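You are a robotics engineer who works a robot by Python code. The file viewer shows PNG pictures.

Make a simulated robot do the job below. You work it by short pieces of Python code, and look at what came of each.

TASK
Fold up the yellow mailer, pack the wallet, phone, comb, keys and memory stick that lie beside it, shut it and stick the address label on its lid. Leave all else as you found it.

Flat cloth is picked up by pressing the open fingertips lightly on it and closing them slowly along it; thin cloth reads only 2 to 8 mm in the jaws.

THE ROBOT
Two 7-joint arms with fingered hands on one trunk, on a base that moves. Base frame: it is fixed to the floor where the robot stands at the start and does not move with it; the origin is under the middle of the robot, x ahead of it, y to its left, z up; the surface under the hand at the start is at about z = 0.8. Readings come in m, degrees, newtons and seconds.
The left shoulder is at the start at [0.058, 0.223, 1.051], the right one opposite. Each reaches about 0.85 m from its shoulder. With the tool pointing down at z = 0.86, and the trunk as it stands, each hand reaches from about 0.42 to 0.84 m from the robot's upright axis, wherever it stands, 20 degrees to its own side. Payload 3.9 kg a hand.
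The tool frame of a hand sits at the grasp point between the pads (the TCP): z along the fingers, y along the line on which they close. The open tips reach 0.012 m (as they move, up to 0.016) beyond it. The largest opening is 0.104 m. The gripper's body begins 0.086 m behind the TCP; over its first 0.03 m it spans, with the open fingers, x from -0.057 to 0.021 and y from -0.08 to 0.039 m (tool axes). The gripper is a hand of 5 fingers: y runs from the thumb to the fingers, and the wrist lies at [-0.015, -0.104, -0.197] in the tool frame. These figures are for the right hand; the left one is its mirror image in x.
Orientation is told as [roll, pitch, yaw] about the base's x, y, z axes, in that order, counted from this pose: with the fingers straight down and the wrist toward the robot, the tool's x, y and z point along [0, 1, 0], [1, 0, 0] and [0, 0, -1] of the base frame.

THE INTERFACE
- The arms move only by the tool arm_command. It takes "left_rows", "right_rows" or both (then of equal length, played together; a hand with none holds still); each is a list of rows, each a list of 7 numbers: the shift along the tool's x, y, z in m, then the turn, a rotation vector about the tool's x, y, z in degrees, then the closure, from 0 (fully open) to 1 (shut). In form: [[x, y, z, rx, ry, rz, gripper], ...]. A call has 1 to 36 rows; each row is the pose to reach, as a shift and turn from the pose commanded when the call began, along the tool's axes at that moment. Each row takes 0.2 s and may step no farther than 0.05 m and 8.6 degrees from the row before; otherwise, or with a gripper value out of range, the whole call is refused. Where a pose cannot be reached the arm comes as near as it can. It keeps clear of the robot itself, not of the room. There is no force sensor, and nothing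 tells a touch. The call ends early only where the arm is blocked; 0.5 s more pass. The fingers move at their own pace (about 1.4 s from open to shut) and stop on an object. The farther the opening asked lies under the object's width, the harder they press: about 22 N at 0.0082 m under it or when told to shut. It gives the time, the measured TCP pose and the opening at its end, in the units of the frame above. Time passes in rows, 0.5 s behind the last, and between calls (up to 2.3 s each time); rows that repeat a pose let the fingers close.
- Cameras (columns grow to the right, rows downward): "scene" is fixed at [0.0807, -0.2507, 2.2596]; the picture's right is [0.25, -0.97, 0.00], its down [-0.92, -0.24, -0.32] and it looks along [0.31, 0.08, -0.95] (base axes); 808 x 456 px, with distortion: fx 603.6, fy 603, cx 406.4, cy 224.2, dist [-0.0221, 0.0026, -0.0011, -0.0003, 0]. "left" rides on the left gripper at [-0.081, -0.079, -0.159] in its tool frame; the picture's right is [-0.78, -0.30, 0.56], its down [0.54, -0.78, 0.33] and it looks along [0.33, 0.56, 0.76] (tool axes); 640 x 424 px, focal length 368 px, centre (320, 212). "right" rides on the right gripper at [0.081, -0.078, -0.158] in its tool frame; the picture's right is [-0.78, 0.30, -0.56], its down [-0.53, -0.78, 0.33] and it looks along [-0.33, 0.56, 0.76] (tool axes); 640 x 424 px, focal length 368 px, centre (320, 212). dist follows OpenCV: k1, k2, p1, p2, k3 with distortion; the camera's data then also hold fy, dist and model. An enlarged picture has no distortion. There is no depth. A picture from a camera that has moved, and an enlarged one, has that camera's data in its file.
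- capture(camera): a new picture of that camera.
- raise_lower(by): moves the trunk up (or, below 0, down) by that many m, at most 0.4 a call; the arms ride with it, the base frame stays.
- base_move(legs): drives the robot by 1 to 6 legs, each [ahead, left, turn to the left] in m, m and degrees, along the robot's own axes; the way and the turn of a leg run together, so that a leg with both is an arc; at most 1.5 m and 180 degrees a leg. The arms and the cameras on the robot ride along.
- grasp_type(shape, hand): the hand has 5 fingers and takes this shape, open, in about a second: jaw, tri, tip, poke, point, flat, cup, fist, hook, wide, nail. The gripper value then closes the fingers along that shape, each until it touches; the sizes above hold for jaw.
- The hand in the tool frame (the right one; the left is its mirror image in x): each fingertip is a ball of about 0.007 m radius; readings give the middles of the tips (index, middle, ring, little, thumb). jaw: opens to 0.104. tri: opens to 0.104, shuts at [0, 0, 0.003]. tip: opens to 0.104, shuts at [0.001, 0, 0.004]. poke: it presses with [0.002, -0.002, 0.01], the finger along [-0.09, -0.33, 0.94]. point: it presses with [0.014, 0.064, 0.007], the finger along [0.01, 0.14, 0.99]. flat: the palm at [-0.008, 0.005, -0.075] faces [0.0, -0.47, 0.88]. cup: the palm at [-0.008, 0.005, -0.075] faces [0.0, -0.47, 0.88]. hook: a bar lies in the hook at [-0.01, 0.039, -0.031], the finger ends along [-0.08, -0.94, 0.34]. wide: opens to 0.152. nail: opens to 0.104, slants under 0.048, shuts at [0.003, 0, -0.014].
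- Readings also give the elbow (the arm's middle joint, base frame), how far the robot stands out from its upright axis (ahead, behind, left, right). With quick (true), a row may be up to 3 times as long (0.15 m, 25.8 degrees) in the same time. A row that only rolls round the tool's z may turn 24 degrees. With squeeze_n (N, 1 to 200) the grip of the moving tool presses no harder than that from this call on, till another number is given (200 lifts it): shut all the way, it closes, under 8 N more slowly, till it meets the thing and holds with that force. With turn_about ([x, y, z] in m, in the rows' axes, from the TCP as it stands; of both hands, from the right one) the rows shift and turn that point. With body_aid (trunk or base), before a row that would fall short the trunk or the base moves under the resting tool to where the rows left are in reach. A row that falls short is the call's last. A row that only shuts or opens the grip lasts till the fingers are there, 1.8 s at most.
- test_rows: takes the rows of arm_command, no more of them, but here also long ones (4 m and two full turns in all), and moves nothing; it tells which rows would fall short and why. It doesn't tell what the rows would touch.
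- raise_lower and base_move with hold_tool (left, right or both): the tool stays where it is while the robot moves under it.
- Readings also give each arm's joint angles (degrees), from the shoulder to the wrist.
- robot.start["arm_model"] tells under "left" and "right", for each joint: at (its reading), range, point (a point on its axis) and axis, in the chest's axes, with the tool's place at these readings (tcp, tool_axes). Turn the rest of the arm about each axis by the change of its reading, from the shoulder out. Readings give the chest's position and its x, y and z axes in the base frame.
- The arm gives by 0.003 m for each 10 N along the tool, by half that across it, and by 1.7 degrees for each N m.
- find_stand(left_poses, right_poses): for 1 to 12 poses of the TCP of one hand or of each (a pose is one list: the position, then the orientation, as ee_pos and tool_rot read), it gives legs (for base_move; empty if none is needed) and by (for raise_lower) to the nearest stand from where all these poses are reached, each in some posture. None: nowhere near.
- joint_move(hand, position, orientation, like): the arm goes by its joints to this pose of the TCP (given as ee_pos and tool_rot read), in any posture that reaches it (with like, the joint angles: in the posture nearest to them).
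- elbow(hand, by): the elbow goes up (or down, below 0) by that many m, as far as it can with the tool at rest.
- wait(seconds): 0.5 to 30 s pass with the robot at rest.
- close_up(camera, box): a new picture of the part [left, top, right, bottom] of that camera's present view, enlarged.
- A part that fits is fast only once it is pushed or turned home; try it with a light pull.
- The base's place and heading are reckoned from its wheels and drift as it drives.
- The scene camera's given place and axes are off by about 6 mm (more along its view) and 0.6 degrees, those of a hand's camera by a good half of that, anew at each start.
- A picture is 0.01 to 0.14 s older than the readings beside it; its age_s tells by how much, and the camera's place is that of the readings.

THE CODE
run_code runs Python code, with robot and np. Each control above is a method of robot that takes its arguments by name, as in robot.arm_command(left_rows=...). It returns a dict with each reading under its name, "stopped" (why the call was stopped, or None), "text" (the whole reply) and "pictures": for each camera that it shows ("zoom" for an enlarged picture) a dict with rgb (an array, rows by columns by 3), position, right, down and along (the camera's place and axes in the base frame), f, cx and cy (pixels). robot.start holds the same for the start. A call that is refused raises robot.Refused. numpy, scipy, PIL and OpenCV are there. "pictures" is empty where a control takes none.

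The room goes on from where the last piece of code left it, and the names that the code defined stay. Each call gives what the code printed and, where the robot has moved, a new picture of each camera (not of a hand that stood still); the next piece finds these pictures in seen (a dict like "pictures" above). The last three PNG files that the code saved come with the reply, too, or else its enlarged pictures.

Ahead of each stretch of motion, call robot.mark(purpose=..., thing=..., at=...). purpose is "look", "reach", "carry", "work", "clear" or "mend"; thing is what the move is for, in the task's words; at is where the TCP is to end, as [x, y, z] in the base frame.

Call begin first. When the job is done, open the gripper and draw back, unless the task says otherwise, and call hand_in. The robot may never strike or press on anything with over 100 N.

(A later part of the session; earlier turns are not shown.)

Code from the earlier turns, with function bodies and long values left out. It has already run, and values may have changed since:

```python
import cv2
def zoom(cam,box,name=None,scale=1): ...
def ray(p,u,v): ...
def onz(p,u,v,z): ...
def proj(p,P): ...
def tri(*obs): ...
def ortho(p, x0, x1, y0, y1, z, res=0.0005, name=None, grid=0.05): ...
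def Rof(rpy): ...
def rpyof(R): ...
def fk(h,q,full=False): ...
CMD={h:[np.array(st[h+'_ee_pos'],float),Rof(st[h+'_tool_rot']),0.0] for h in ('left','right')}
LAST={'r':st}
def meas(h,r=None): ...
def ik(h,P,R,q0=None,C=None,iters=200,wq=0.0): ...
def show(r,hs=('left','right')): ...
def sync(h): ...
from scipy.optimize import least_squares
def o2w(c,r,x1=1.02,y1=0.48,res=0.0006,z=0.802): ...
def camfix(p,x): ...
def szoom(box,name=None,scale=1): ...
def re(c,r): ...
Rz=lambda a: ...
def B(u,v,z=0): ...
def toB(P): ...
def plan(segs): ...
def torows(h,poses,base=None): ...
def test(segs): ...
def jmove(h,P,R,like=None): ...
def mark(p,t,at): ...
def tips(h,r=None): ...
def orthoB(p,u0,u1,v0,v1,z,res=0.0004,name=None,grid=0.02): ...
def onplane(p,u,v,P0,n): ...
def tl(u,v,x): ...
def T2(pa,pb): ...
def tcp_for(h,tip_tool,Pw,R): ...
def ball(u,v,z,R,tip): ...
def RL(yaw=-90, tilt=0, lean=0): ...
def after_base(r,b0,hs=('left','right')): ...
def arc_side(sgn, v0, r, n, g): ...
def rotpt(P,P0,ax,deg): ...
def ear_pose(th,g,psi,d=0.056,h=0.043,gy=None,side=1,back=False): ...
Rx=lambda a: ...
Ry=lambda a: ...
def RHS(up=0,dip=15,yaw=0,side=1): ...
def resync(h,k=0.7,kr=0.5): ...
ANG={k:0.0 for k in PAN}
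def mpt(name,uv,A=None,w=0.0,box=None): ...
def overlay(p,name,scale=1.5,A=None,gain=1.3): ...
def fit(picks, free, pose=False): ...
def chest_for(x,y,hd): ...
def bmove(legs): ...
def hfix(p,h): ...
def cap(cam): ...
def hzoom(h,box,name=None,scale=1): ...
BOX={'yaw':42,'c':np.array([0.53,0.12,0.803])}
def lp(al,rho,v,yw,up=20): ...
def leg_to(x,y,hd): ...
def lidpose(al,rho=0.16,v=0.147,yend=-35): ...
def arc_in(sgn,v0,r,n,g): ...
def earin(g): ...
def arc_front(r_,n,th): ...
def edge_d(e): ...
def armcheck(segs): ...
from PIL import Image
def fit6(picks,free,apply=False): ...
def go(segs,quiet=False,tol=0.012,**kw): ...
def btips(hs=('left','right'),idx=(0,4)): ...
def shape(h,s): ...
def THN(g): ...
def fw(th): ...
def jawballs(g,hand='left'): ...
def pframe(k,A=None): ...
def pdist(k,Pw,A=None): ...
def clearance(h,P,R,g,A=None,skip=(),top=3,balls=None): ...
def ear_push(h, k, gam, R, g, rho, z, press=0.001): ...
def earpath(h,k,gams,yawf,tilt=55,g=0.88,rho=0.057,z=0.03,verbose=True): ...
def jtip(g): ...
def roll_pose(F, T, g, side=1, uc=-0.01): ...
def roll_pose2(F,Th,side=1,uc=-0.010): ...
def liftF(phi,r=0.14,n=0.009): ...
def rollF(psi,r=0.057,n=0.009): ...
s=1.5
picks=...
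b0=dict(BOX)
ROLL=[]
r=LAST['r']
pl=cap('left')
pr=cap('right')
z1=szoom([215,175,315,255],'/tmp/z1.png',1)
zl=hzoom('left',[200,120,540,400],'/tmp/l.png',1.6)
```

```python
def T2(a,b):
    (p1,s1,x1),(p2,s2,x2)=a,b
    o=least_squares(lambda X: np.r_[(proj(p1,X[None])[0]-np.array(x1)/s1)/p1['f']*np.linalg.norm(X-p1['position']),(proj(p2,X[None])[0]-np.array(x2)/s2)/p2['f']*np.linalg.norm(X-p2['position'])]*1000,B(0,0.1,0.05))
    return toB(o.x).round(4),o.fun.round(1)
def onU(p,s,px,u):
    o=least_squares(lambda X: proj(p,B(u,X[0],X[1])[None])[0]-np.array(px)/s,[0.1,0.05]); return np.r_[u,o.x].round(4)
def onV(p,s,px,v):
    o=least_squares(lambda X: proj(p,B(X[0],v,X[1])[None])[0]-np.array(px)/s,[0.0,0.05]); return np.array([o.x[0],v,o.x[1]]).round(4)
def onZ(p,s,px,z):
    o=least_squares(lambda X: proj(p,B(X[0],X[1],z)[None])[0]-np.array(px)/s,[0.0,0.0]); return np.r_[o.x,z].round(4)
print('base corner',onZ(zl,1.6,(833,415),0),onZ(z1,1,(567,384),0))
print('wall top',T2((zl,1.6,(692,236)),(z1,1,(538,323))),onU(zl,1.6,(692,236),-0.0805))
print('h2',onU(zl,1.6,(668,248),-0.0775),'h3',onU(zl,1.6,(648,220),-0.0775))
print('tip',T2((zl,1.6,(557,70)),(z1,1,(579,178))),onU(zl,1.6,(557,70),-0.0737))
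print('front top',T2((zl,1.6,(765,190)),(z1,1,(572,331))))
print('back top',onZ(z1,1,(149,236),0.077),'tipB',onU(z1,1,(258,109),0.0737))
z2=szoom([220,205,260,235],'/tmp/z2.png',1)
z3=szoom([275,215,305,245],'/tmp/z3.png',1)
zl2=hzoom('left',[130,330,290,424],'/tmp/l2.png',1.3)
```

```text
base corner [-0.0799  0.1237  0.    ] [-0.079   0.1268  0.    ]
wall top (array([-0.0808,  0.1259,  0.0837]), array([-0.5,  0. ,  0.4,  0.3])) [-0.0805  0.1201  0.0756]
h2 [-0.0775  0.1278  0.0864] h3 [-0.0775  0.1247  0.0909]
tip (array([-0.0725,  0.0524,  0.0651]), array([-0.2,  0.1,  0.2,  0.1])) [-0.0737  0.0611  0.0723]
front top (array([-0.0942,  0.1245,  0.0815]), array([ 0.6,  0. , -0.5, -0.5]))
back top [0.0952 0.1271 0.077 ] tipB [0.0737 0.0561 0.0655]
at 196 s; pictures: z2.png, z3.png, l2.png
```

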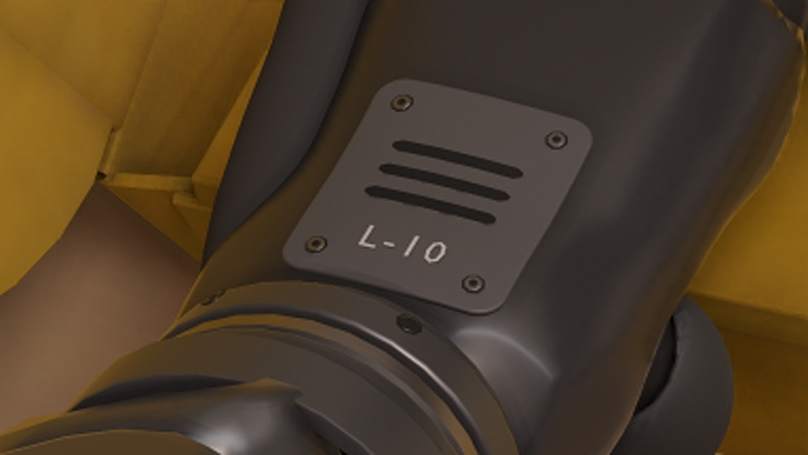

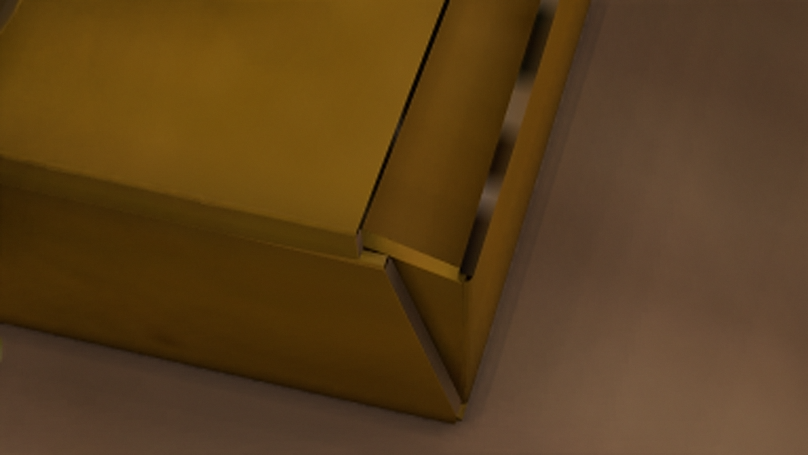

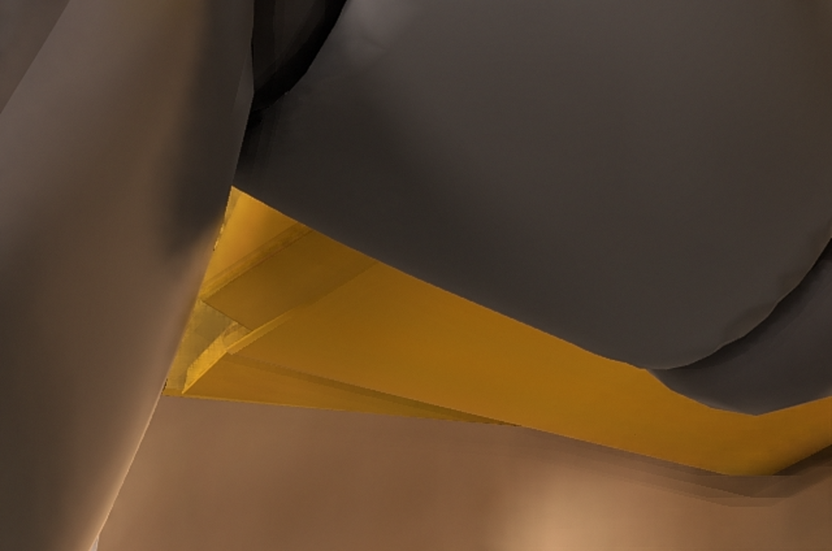

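```python
def touch(h,ks,A,R,g,P0,dirn):
    Pb,rb,nm=jawballs(g,h); off=Pb@R.T; P=np.array(P0,float)
    for it in range(80):
        ds=[pdist(k,P+off,A)[0]-rb for k in ks]; d=np.min(ds,0)
        if d.min()<1e-4: break
        P=P+dirn*min(d.min(),0.01)
    i=d.argmin(); return P,nm[i],toB(P+off[i]).round(3)
Rb=Rz(BOX['yaw']); eu=Rb[:,0]; ev=Rb[:,1]
ANG.update(front=79.5,back=79.5,outL=52,stL=10,inL=30,eFL=90,eBL=90,flL=5)
RB_=RL(-108,55); RF_=RL(-66,55)
for a in (79,91.5):
    print(touch('left',['back','lid','flL'],dict(ANG,back=a),RB_,0.88,B(0.14,0.095,0.033),-eu))
    print(touch('left',['front'],dict(ANG,front=a),RF_,0.88,B(-0.17,0.075,0.033),eu))
PB=touch('left',['back','lid','flL'],dict(ANG,back=91.5),RB_,0.88,B(0.14,0.095,0.033),-eu)[0]
PF=touch('left',['front'],dict(ANG,front=92),RF_,0.88,B(-0.17,0.075,0.033),eu)[0]
s1=[{'l':(B(-0.01,0.108,0.068),RL(-90,18),0.3)},{'l':(B(-0.01,0.115,0.085),RL(-90,35),0.1)},{'l':(B(-0.01,0.14,0.098),RL(-90,50),0.05)},{'l':(B(-0.01,0.19,0.10),RL(-90,58),0.05)},{'l':(B(-0.01,0.245,0.09),RL(-90,58),0.3)}]
s2=[{'l':(B(0.06,0.25,0.065),RL(-99,56),0.65),'v':0.05},{'l':(B(0.125,0.215,0.045),RL(-106,55),0.88),'v':0.05},{'l':(PB+eu*0.024,RB_,0.88),'v':0.045},{'l':(PB,RB_,0.88),'n':3},{'l':(PB,RB_,0.88),'n':1}]
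o=plan(s1+s2); print([(clearance('left',*x,top=1)[0]) for i,x in enumerate(o['left'])]); test(s1+s2)
```

```text
(array([0.4802, 0.3163, 0.836 ]), 'p0', array([0.107, 0.106, 0.08 ]))
(array([0.5045, 0.0678, 0.836 ]), 'd3', array([-0.103,  0.097,  0.07 ]))
(array([0.4804, 0.3043, 0.836 ]), 't0', array([0.089, 0.087, 0.042]))
(array([0.5043, 0.0821, 0.836 ]), 't3', array([-0.087,  0.094,  0.053]))
[(-3.1, 'inL', 'q4'), (-7.2, 'inL', 'q4'), (-14.8, 'inL', 'q4'), (-17.2, 'inL', 'q4'), (-12.2, 'inL', 'p4'), (-9.4, 'outL', 't4'), (-3.6, 'outL', 't4'), (1.3, 'inL', 'p1'), (-2.7, 'inL', 'd1'), (2.6, 'inL', 't1'), (33.2, 'inL', 't1'), (38.5, 'inL', 't1'), (44.2, 'inL', 't1'), (33.3, 'inL', 't0'), (39.1, 'outL', 't0'), (25.3, 'outL', 't0'), (14.2, 'back', 'd0'), (12.4, 'back', 'd0'), (4.5, 'back', 'd0'), (-3.4, 'back', 'd0'), (-9.5, 'lid', 'p0'), (-9.5, 'lid', 'p0')]
22 rows: left hand would fall short: row 18 (row 18: joint 7 at its end (1 is at the shoulder); short by 0.006 m and 0.0 degrees; another posture of the arm reaches the last pose; with body_aid the robot looks for a place from which the rows are in reach)
left fingertips at the last pose, as now bent (base frame): [[0.507, 0.292, 0.873], [0.514, 0.306, 0.876], [0.513, 0.324, 0.872], [0.507, 0.341, 0.882], [0.461, 0.311, 0.8]]
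at 198 s; pictures: scene
```

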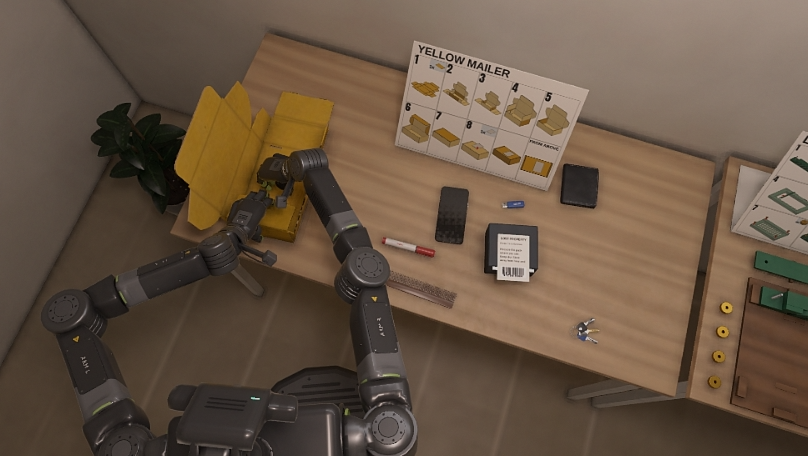

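```python
def mk(yaw,tilt):
    RB_=RL(yaw,tilt)
    PB=touch('left',['back','lid','flL'],dict(ANG,back=91.5),RB_,0.88,B(0.14,0.097,0.034),-eu)[0]
    s2=[{'l':(B(0.06,0.25,0.065),RL(-95,(58+tilt)/2),0.65),'v':0.05},{'l':(B(0.125,0.215,0.045),RB_,0.88),'v':0.05},{'l':(PB+eu*0.022,RB_,0.88),'v':0.045},{'l':(PB,RB_,0.88),'n':3},{'l':(PB,RB_,0.88),'n':1}]
    return PB,RB_,s2
for yaw,tilt in [(-101,55),(-101,45),(-104,40),(-98,50)]:
    PB,RB_,s2=mk(yaw,tilt); print(yaw,tilt,toB(PB).round(3),clearance('left',PB,RB_,0.88,dict(ANG,back=91.5),top=5)); test(s1+s2)
```

```text
-101 55 [0.097 0.097 0.034] [(0.0, 'back', 't0'), (3.4, 'lid', 'p0'), (4.9, 'flL', 'p0'), (10.3, 'eBL', 'q0'), (10.3, 'inL', 'b')]
22 rows: every row is in reach
left fingertips at the last pose, as now bent (base frame): [[0.507, 0.294, 0.874], [0.512, 0.309, 0.877], [0.508, 0.327, 0.873], [0.501, 0.343, 0.883], [0.458, 0.307, 0.801]]
-101 45 [0.097 0.097 0.034] [(0.0, 'back', 't0'), (2.1, 'lid', 'p0'), (6.2, 'flL', 'q0'), (10.1, 'outL', 'q4'), (11.8, 'eBL', 'q0')]
22 rows: every row is in reach
left fingertips at the last pose, as now bent (base frame): [[0.513, 0.293, 0.868], [0.518, 0.308, 0.871], [0.514, 0.326, 0.868], [0.508, 0.342, 0.88], [0.452, 0.309, 0.805]]
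-104 40 [0.098 0.097 0.034] [(0.0, 'back', 'd0'), (2.0, 'lid', 'p0'), (6.6, 'flL', 'q0'), (14.7, 'eBL', 'd4'), (15.0, 'outL', 'q4')]
22 rows: every row is in reach
left fingertips at the last pose, as now bent (base frame): [[0.515, 0.292, 0.865], [0.521, 0.306, 0.868], [0.518, 0.325, 0.866], [0.514, 0.34, 0.878], [0.45, 0.312, 0.807]]
-98 50 [0.096 0.097 0.034] [(0.0, 'back', 't0'), (1.9, 'lid', 'p0'), (5.4, 'flL', 'q0'), (6.1, 'outL', 'q4'), (8.4, 'inL', 'b')]
22 rows: every row is in reach
left fingertips at the last pose, as now bent (base frame): [[0.51, 0.295, 0.871], [0.515, 0.31, 0.874], [0.51, 0.328, 0.871], [0.503, 0.343, 0.882], [0.455, 0.306, 0.803]]
at 200 s; pictures: scene
```

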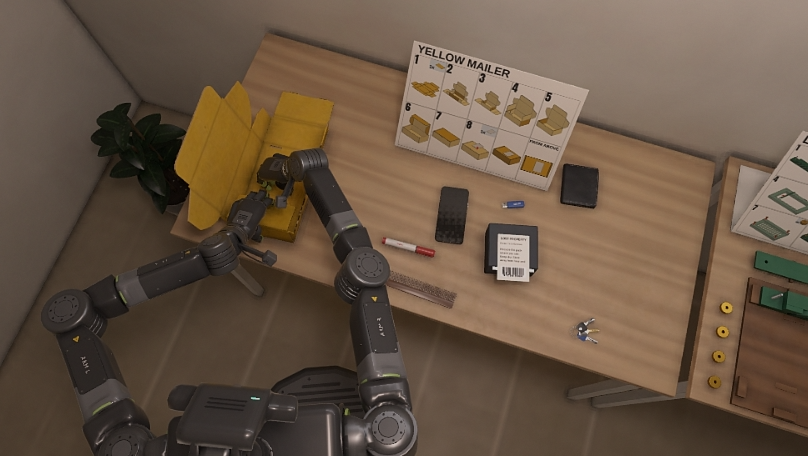

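```python
PB,RB_,s2=mk(-101,52)
mark('mend','back wall of the mailer',PB)
r=go(s1); show(r,['right'])
pl=cap('left'); pr=cap('right'); z1=szoom([190,170,330,310],None,1)
overlay(pl,'/tmp/l.png');overlay(pr,'/tmp/r.png');overlay(z1,'/tmp/z1.png')
```

```text
left [0.3338 0.1948 0.8935] [-0.6, -58.1, 1.5] gap 0.0752 err mm [1.5 0.9 0.5] deg [-0.3 -0.1 -0. ] q [41.7, 52.7, -88.8, 131.6, -60.3, -64.9, 101.8]
right [0.5747 0.2079 0.8158] [4.5, 0.0, 80.2] gap 0.0359 err mm [-0.2  1.5  8.8] deg [-0.1 -0.5  0.2] q [77.1, -2.7, -65.6, 23.7, 89.0, -58.1, -44.3]
at 204 s; pictures: scene, left, l.png, r.png, z1.png
```

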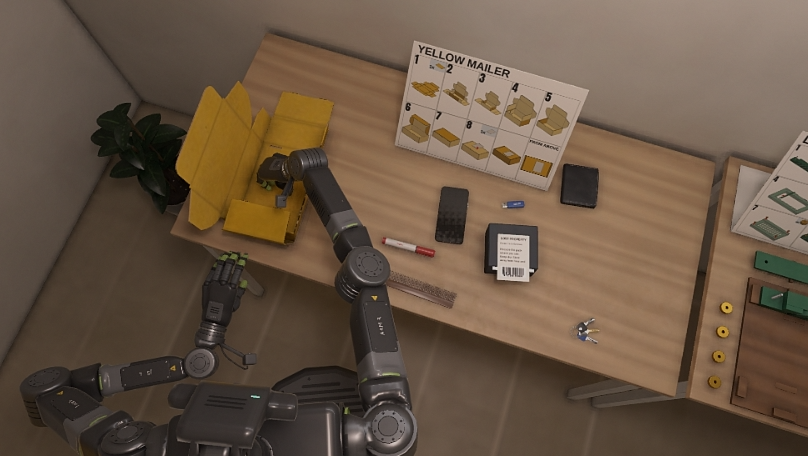

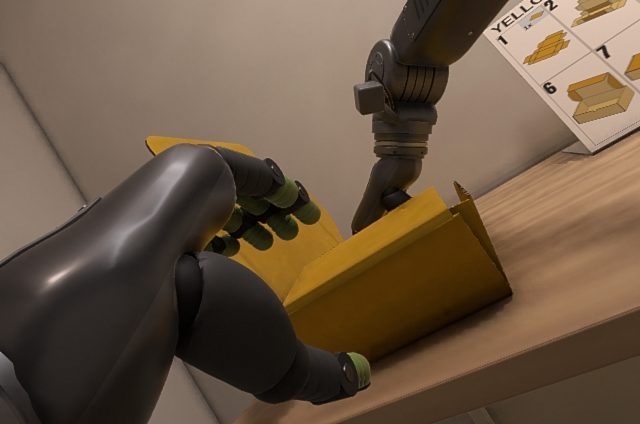

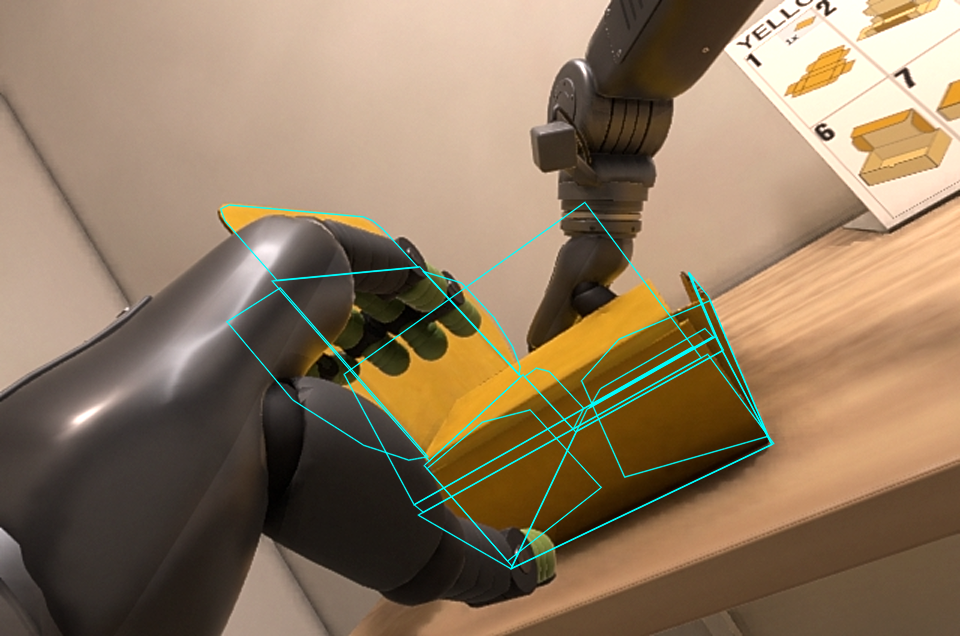

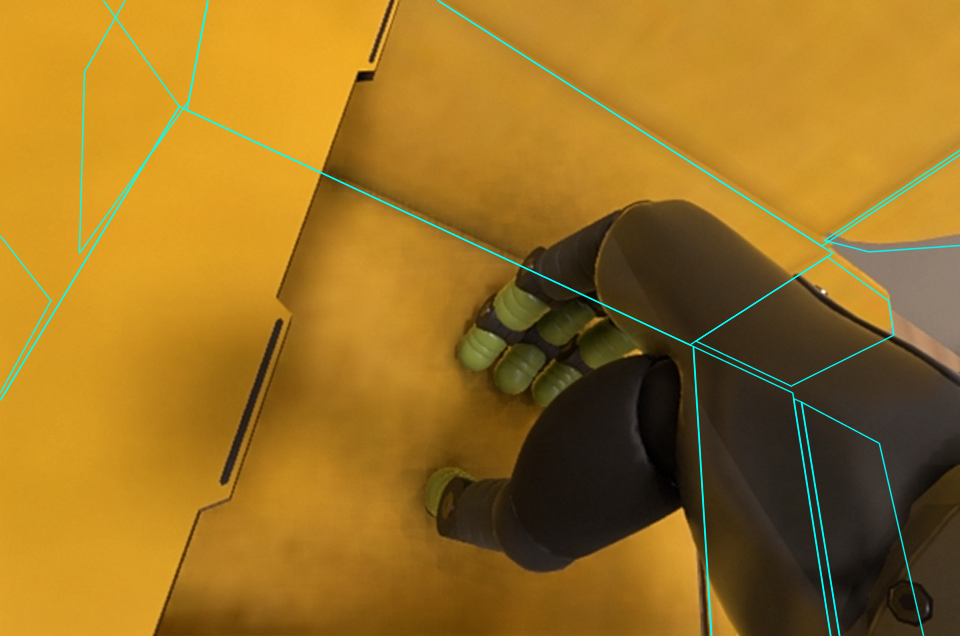

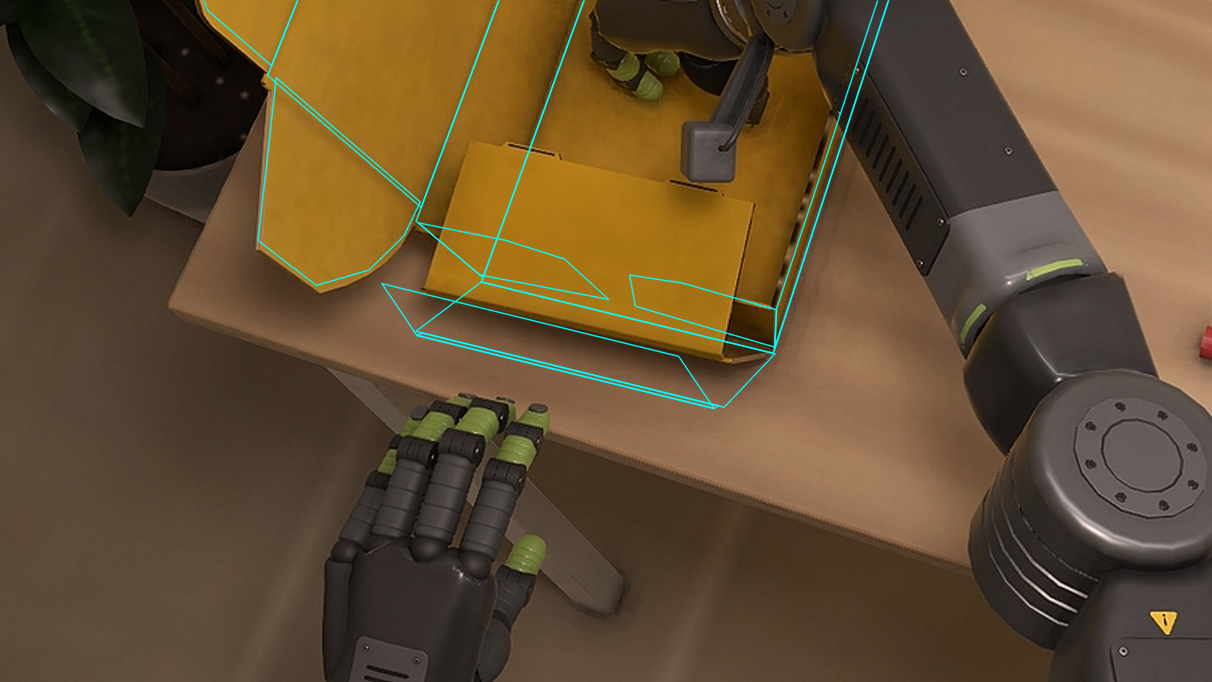

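```python
s=1.5
print('tipF',T2((pl,s,(645,281)),(z1,s,(755,204))),T2((pr,s,(198,510)),(z1,s,(722,195))))
print('wall top',T2((pl,s,(676,322)),(z1,s,(725,362))))
print('front top',T2((pl,s,(706,305)),(z1,s,(776,309))))
print('back top',onZ(z1,s,(416,230),0.079))
print('tab',onU(pr,s,(278,297),-0.025),onU(pr,s,(291,313),-0.0275))
zl=hzoom('left',[400,160,520,300],'/tmp/l.png',1.5)
z3=szoom([270,210,310,250],'/tmp/z3.png',1)
```

```text
tipF (array([-0.0715,  0.0799,  0.0977]), array([ 1.4, -0.5, -1.5, -0.4])) (array([-0.0549,  0.0776,  0.0931]), array([-0.2, -0.5,  0.6, -0.2]))
wall top (array([-0.0772,  0.1568,  0.0778]), array([ 1. , -0.4, -1.1, -0.3]))
front top (array([-0.0919,  0.1229,  0.0732]), array([ 1.2, -0.4, -1.4, -0.5]))
back top [0.0922 0.129  0.079 ]
tab [-0.025   0.0776  0.0977] [-0.0275  0.0752  0.0992]
at 204 s; pictures: l.png, z3.png
```

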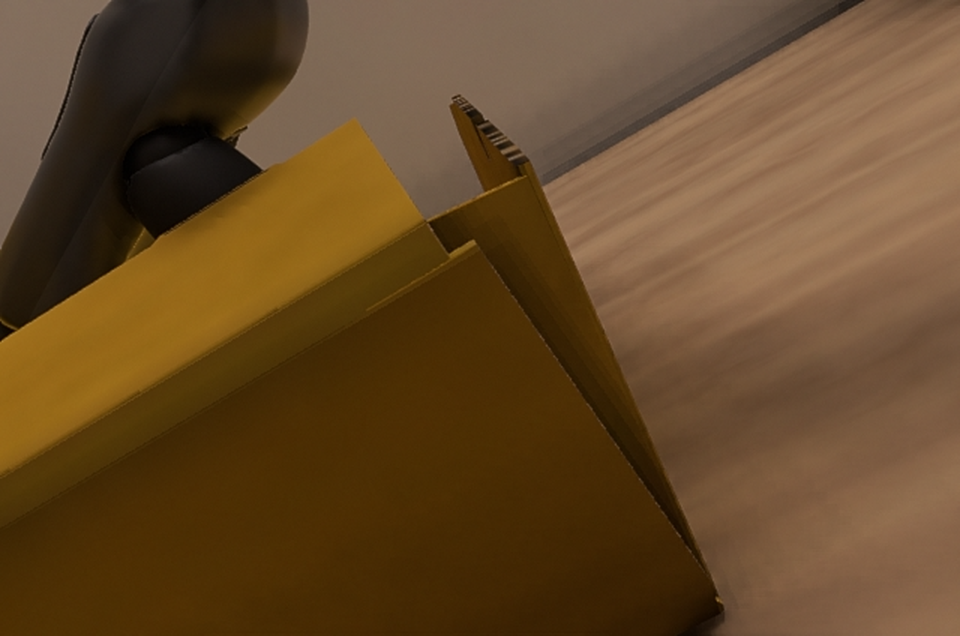

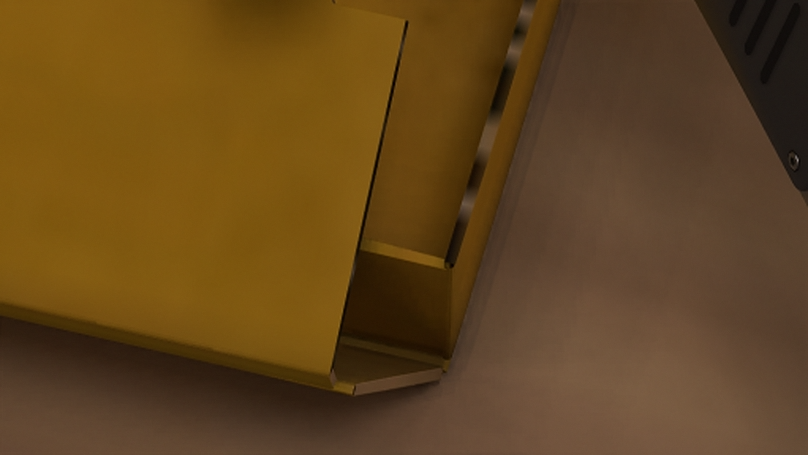

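```python
ANG.update(outL=68,stL=42,inL=62,eFL=88,front=80,back=80)
s2[-1]['n']=3
r=go(s2); show(r,['right']); btips(idx=(0,1,2,4),hs=['left'])
ANG['back']=91.5
pl=cap('left'); pr=cap('right'); z1=szoom([160,60,400,320],None,1)
overlay(pl,'/tmp/l.png');overlay(pr,'/tmp/r.png');overlay(z1,'/tmp/z1.png')
```

```text
left [0.4781 0.3017 0.836 ] [-0.2, -52.1, -10.1] gap 0.0126 err mm [-0.3 -1.5 -1. ] deg [-0.1 -0.1 -0.3] q [54.6, 50.1, -83.3, 93.6, -75.5, -26.7, 141.5]
right [0.5749 0.2082 0.8157] [4.6, 0.0, 80.2] gap 0.0359 err mm [0.  1.8 8.7] deg [-0.1 -0.4  0.2] q [77.1, -2.5, -65.6, 24.2, 88.9, -58.2, -43.9]
left [array([0.0864, 0.0884, 0.0408]), array([0.1039, 0.084 , 0.0406]), array([0.1215, 0.0841, 0.0435]), array([0.0965, 0.1038, 0.0202])]
at 207 s; pictures: scene, left, l.png, r.png, z1.png
```

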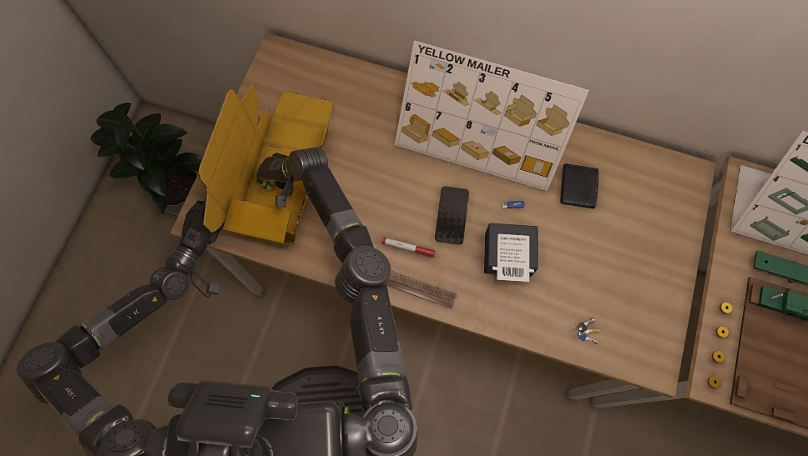

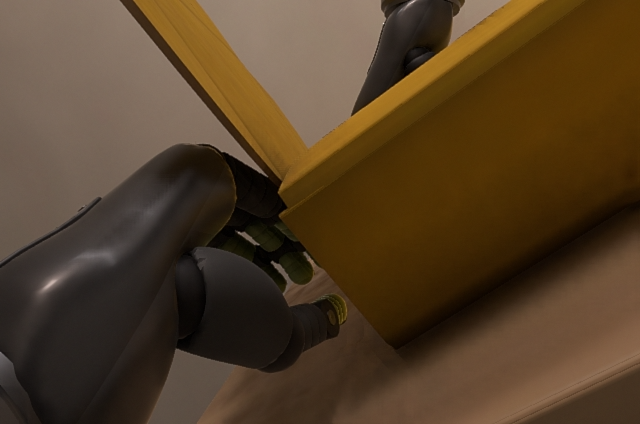

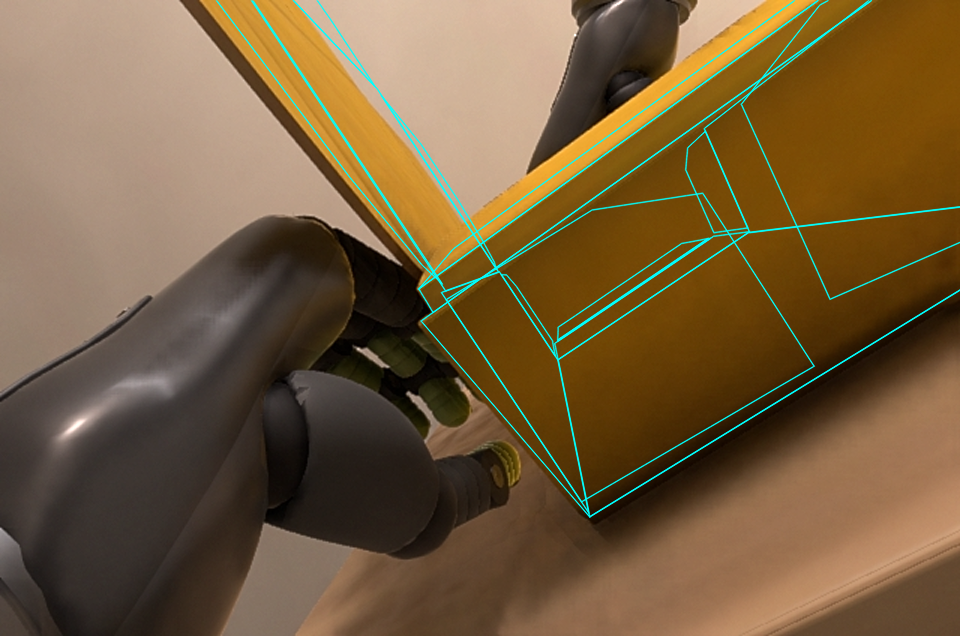

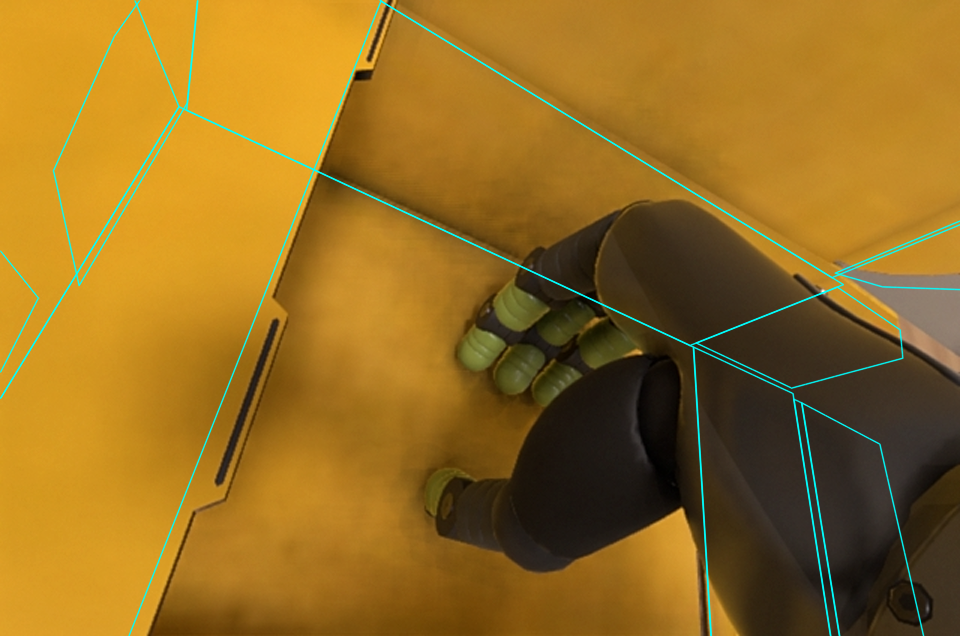

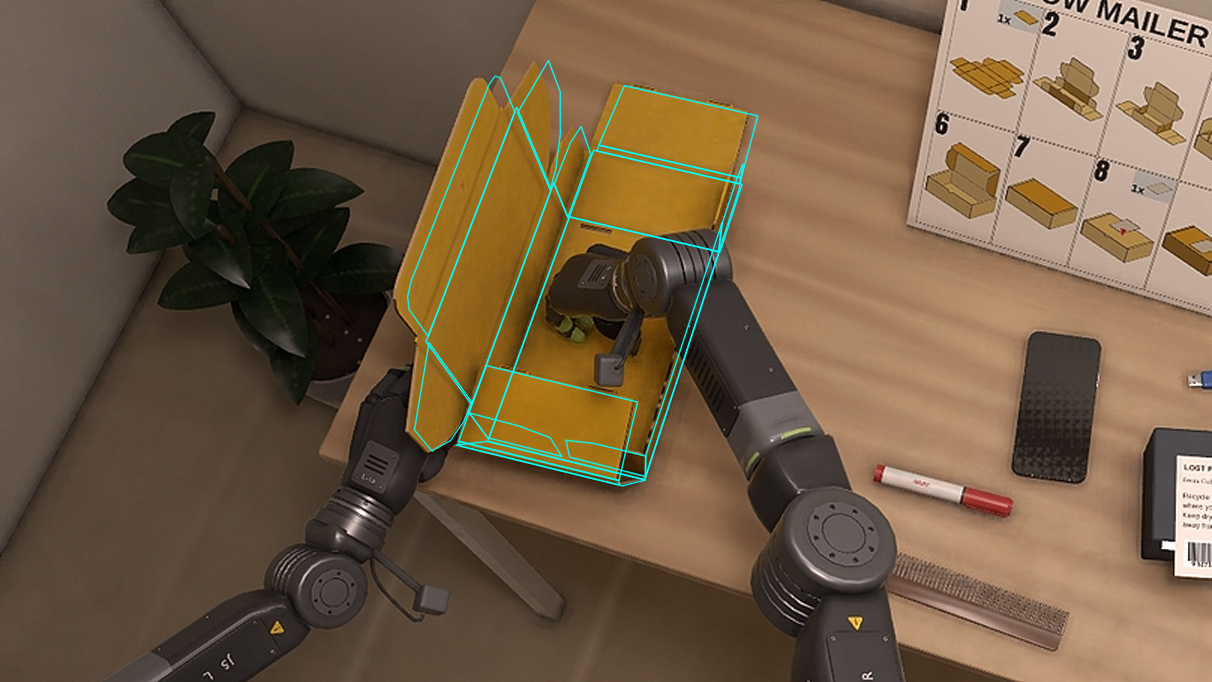

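```python
s=1.5
picks=[(z1,s,'inR',(0.0737,-0.288),(614,83)),(z1,s,'inR',(-0.0737,-0.288),(749,112)),(z1,s,'base',(-0.0795,0.126),(646,480)),(pl,s,'base',(0.081,0.126),(594,521)),(z1,s,'base',(0.0425,-0.12),(596,227)),(z1,s,'lid',(0.3155,-0.116),(506,108)),(z1,s,'lid',(0.3155,0.116),(416,338)),(pr,s,'back',(0.1595,-0.1235),(836,262))]
fit(picks,['back','lid'],pose=True)
Rb=Rz(BOX['yaw']); eu=Rb[:,0]; ev=Rb[:,1]
RF_=RL(-68,55)
PF=touch('left',['front'],dict(ANG,front=93),RF_,0.88,B(-0.17,0.078,0.033),eu)[0]
s0=[{'l':(PB-eu*0.002,None,None),'n':2}]
s3=[{'l':(PB+eu*0.016+ev*0.005,RB_,0.88)},{'l':(B(0.115,0.18,0.036),RL(-99,53),0.88),'v':0.045},{'l':(B(0.07,0.215,0.04),RL(-93,54),0.88),'v':0.05},{'l':(B(-0.09,0.215,0.04),RL(-76,55),0.88),'v':0.05},
    {'l':(B(-0.152,0.17,0.036),RF_,0.88),'v':0.045},{'l':(PF-eu*0.024,RF_,0.88),'v':0.048},{'l':(PF,RF_,0.88),'n':3},{'l':(PF,RF_,0.88),'n':4}]
o=plan(s0+s3); print([(clearance('left',*x,top=1)[0]) for i,x in enumerate(o['left'])]); test(s0+s3); armcheck(s0+s3)
```

```text
{'back': np.float64(87.4), 'lid': np.float64(3.6)} {'yaw': np.float64(92.22110037320434), 'c': array([0.5762, 0.2101, 0.803 ])} res mm [ 1.   1.3  0.3 -0.1 -1.7 -2.5 -2.4 -2.9  1.2  2.3 -2.5 -2.1  1.9  3.9 -0.7  0.2]
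[(-4.7, 'back', 'd0'), (-5.7, 'back', 'd0'), (12.3, 'back', 'd0'), (15.0, 'back', 't0'), (25.1, 'outL', 'd0'), (28.1, 'outL', 'd0'), (43.5, 'outL', 'd1'), (44.2, 'outL', 'd0'), (43.9, 'outL', 'd0'), (43.6, 'outL', 'd0'), (45.2, 'outL', 'd0'), (35.1, 'outL', 'd2'), (39.5, 'outL', 'd3'), (19.5, 'eFL', 't3'), (9.3, 'front', 'd3'), (1.4, 'front', 'd3'), (-6.4, 'front', 'd3'), (-5.5, 'front', 't3'), (-5.5, 'front', 't3'), (-5.5, 'front', 't3'), (-5.5, 'front', 't3'), (-5.5, 'front', 't3')]
22 rows: every row is in reach
left fingertips at the last pose, as now bent (base frame): [[0.516, 0.082, 0.845], [0.509, 0.098, 0.845], [0.499, 0.113, 0.848], [0.485, 0.122, 0.856], [0.498, 0.082, 0.823]]
left clearance 0.095 (14, array([ 0.296, -0.018,  0.864])) ik err 0.0002 elbow range 81.0 122.0
at 207 s; pictures: scene
```

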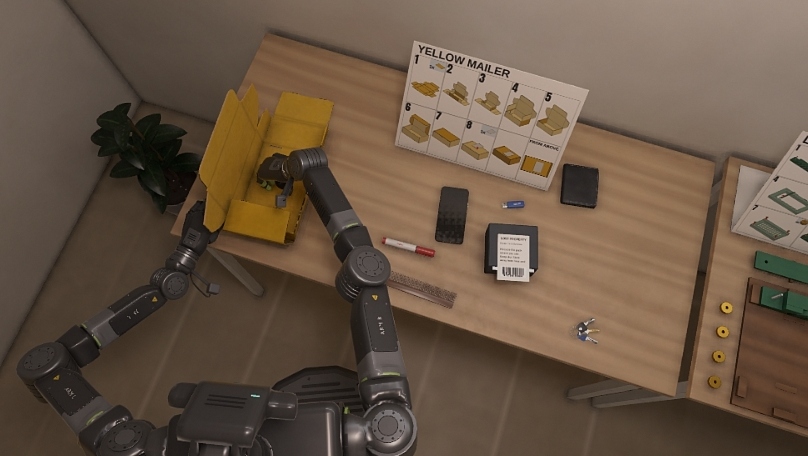

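```python
go(s0,quiet=True) if False else None
mark('mend','front wall of the mailer',PF)
r=go(s0+s3); show(r,['right']); btips(idx=(2,3),hs=['left'])
ANG.update(front=91,back=88,lid=0)
pl=cap('left'); pr=cap('right'); z1=szoom([160,60,400,320],None,1)
overlay(pl,'/tmp/l.png');overlay(pr,'/tmp/r.png');overlay(z1,'/tmp/z1.png')
```

```text
left [0.5043 0.0827 0.8374] [-0.2, -55.0, 24.0] gap 0.0126 err mm [ 1.2 -0.5  1.4] deg [-0.1 -0.  -0.4] q [41.4, 2.9, -78.5, 84.5, -54.8, -80.0, 90.1]
right [0.5749 0.2076 0.8158] [4.6, 0.0, 80.1] gap 0.0358 err mm [0.  1.2 8.8] deg [-0.1 -0.4  0.1] q [77.1, -2.8, -65.5, 23.5, 89.1, -58.2, -44.4]
left [array([-0.0955,  0.0804,  0.0453]), array([-0.0852,  0.0928,  0.0538])]
at 212 s; pictures: scene, left, l.png, r.png, z1.png
```

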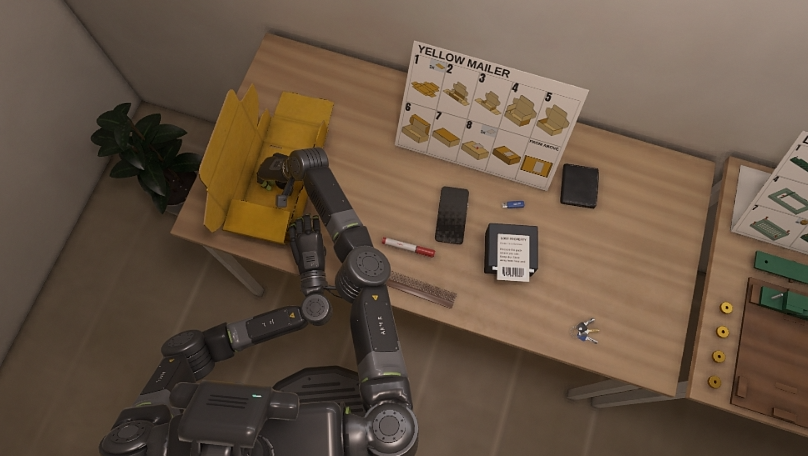

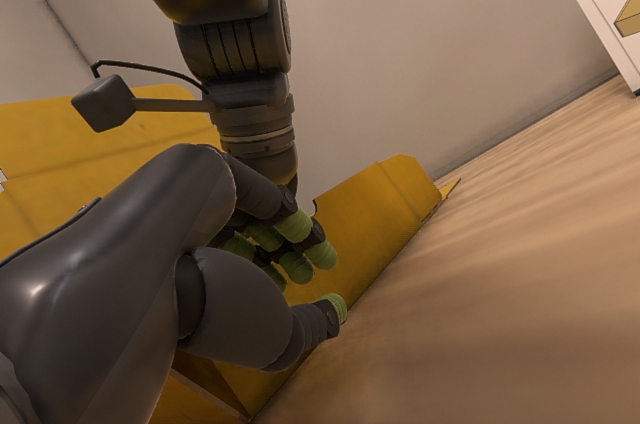

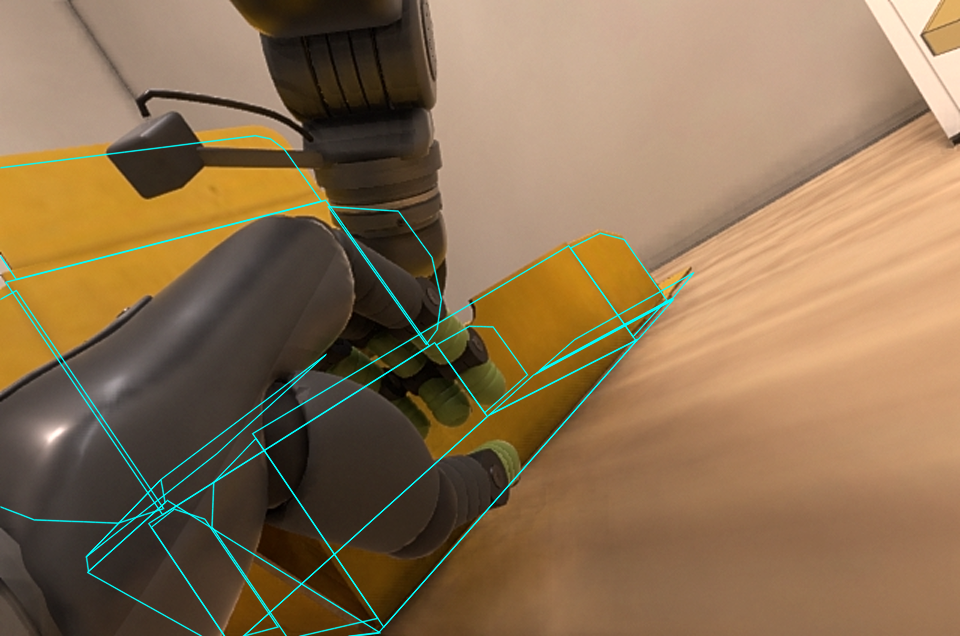

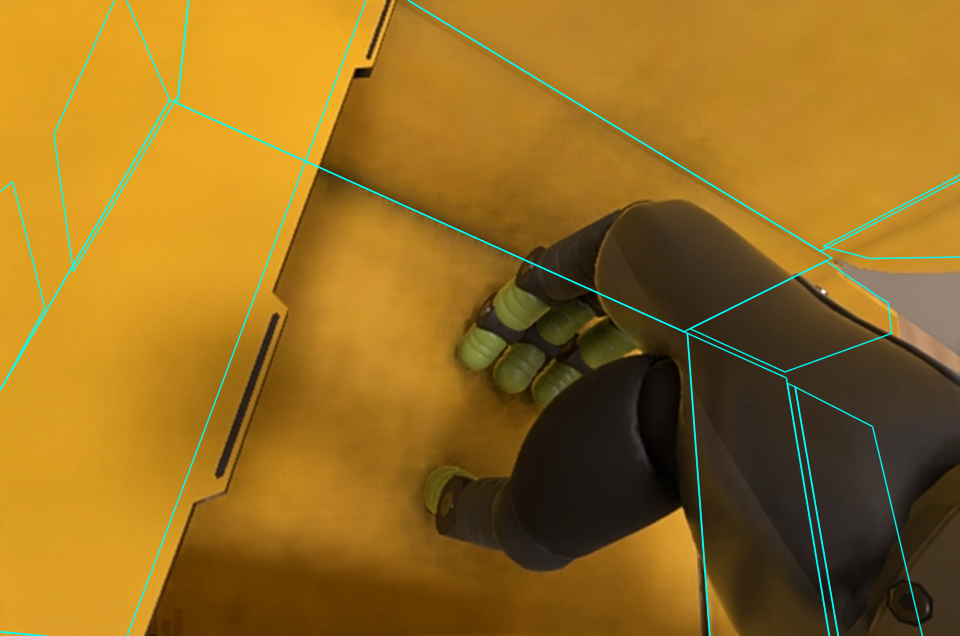

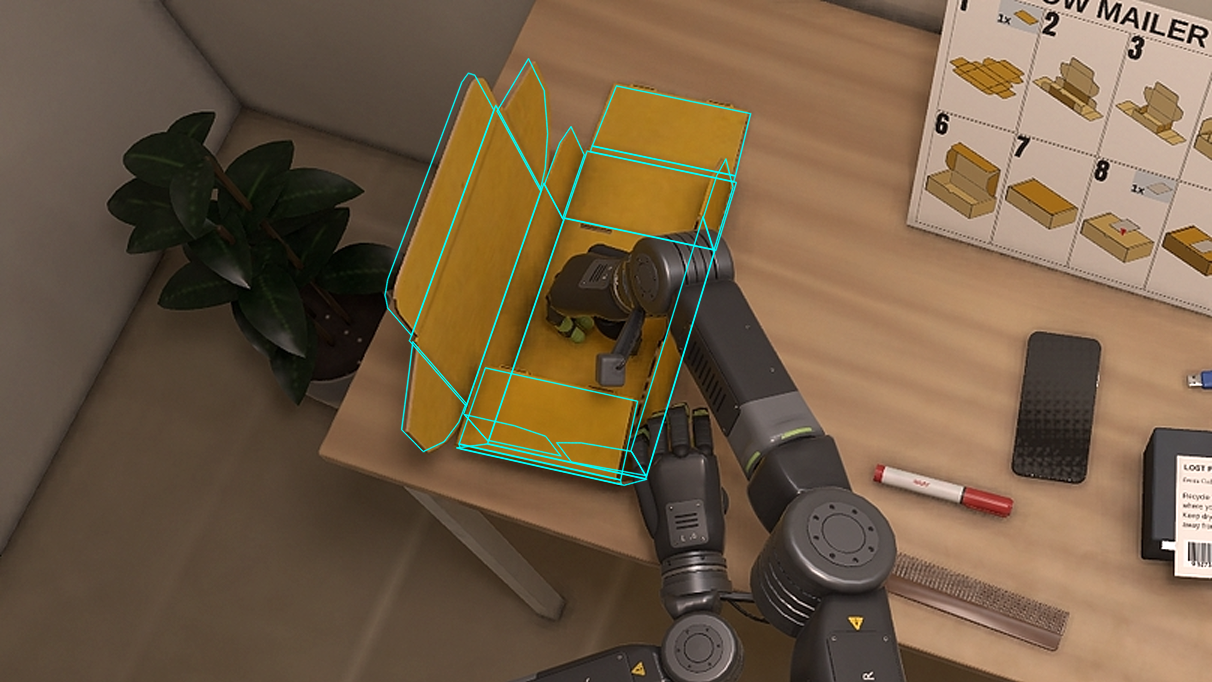

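```python
def rollF(psi,r=0.057,n=0.009):
    p=np.radians(psi); k=np.radians(min(psi*0.5,90))
    H=np.array([0.126-0.007*np.sin(k),0.081+0.007*np.cos(k)])
    return H+r*np.array([-np.sin(p),np.cos(p)])+n*np.array([np.cos(p),np.sin(p)])
def rot1(P,d):
    d=np.radians(d); x=np.array(P)-[0.126,0]; return np.array([0.126+x[0]*np.cos(d)+x[1]*np.sin(d),-x[0]*np.sin(d)+x[1]*np.cos(d)])
def rollx(psi,d=0,tv=0.138,side=1,uc=-0.008):
    F=rollF(psi,r=np.interp(psi,[100,180],[0.057,0.047])); Th=(tv,np.interp(psi,[120,180],[0.036,0.033]))
    return roll_pose2(rot1(F,d),rot1(Th,d),side,uc)
APP=[rollx(94,d) for d in (32,24,16,8)]+[rollx(98,0)]
RO=[rollx(p) for p in (111,124)]
ANG.update(front=86)
s1=[{'l':(PF-eu*0.016+ev*0.005,RF_,0.88),'n':2},{'l':(B(-0.145,0.17,0.04),RL(-72,56),0.8),'v':0.048},{'l':(B(-0.09,0.225,0.06),RL(-80,60),0.5),'v':0.048},{'l':(APP[0][0]+ev*0.075+[0,0,0.006],APP[0][1],APP[0][2]),'v':0.04},{'l':APP[0],'v':0.03}]
o=plan(s1); print([(clearance('left',*x,top=1)[0]) for i,x in enumerate(o['left'])]); test(s1+[{'l':x} for x in APP[1:]+RO])
for x in APP+RO: print(toB(x[0]).round(3),round(-rpyof(x[1])[1]),round(x[2],2))
```

```text
[(1.0, 'front', 'd3'), (9.0, 'front', 'd3'), (15.0, 'outL', 't3'), (29.4, 'outL', 't3'), (26.7, 'outL', 't2'), (43.0, 'outL', 't0'), (41.6, 'inL', 't0'), (43.0, 'inL', 't0'), (46.0, 'inL', 't1'), (28.5, 'inL', 't1'), (21.0, 'inL', 't1'), (9.0, 'outL', 't4')]
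19 rows: every row is in reach
left fingertips at the last pose, as now bent (base frame): [[0.486, 0.193, 0.856], [0.485, 0.21, 0.856], [0.484, 0.227, 0.86], [0.481, 0.241, 0.872], [0.46, 0.198, 0.848]]
[-0.008  0.141  0.069] 68 0.25
[-0.008  0.131  0.07 ] 60 0.25
[-0.008  0.122  0.07 ] 52 0.25
[-0.008  0.112  0.069] 44 0.25
[-0.008  0.102  0.064] 34 0.27
[-0.008  0.103  0.058] 27 0.36
[-0.008  0.105  0.052] 21 0.45
at 212 s; pictures: scene
```

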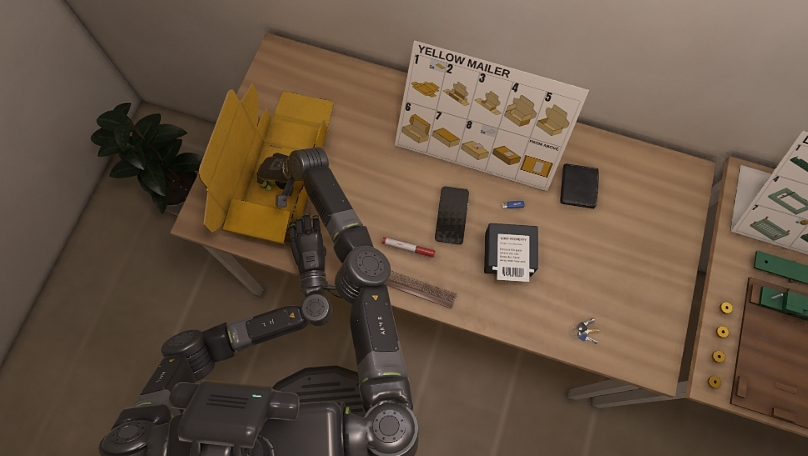

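```python
LAST['r']=robot.wait(seconds=2.5)
mark('reach','left side wall of the mailer',APP[0][0])
go(s1,quiet=True)
pl0=cap('left')
mark('work','left side wall of the mailer',rollx(180)[0])
r=go([{'l':x} for x in APP[1:]+RO],tol=0.02); show(r,['right']); btips(idx=(0,1,2,4),hs=['left']); print(r['left_fingertips'])
ANG.update(outL=90,stL=58,inL=66)
pl=cap('left'); z1=szoom([215,175,315,255],None,1)
overlay(pl0,'/tmp/l0.png');overlay(pl,'/tmp/l.png');overlay(z1,'/tmp/z1.png')
```

```text
left [0.4708 0.1992 0.8548] [0.0, -21.0, 2.0] gap 0.0645 err mm [-1.   1.2 -0.3] deg [ 0.  -0.3 -0.2] q [73.2, 35.7, -89.6, 108.3, 14.6, -58.4, 75.6]
right [0.5741 0.2084 0.8151] [4.6, 0.0, 80.1] gap 0.0356 err mm [-0.8  2.   8.1] deg [-0.1 -0.4  0.1] q [77.1, -2.8, -65.5, 23.6, 89.1, -58.2, -44.3]
left [array([-0.0123,  0.0676,  0.063 ]), array([0.0039, 0.0653, 0.0627]), array([0.0216, 0.0702, 0.0639]), array([-0.0065,  0.1388,  0.0361])]
[[-0.0053, 0.0397, 0.0032], [0.0109, 0.0417, 0.0043], [0.0285, 0.0374, 0.0014], [0.042, 0.0376, -0.0122], [0.0002, -0.0365, 0.0028]]
at 220 s; pictures: scene, left, l0.png, l.png, z1.png
```

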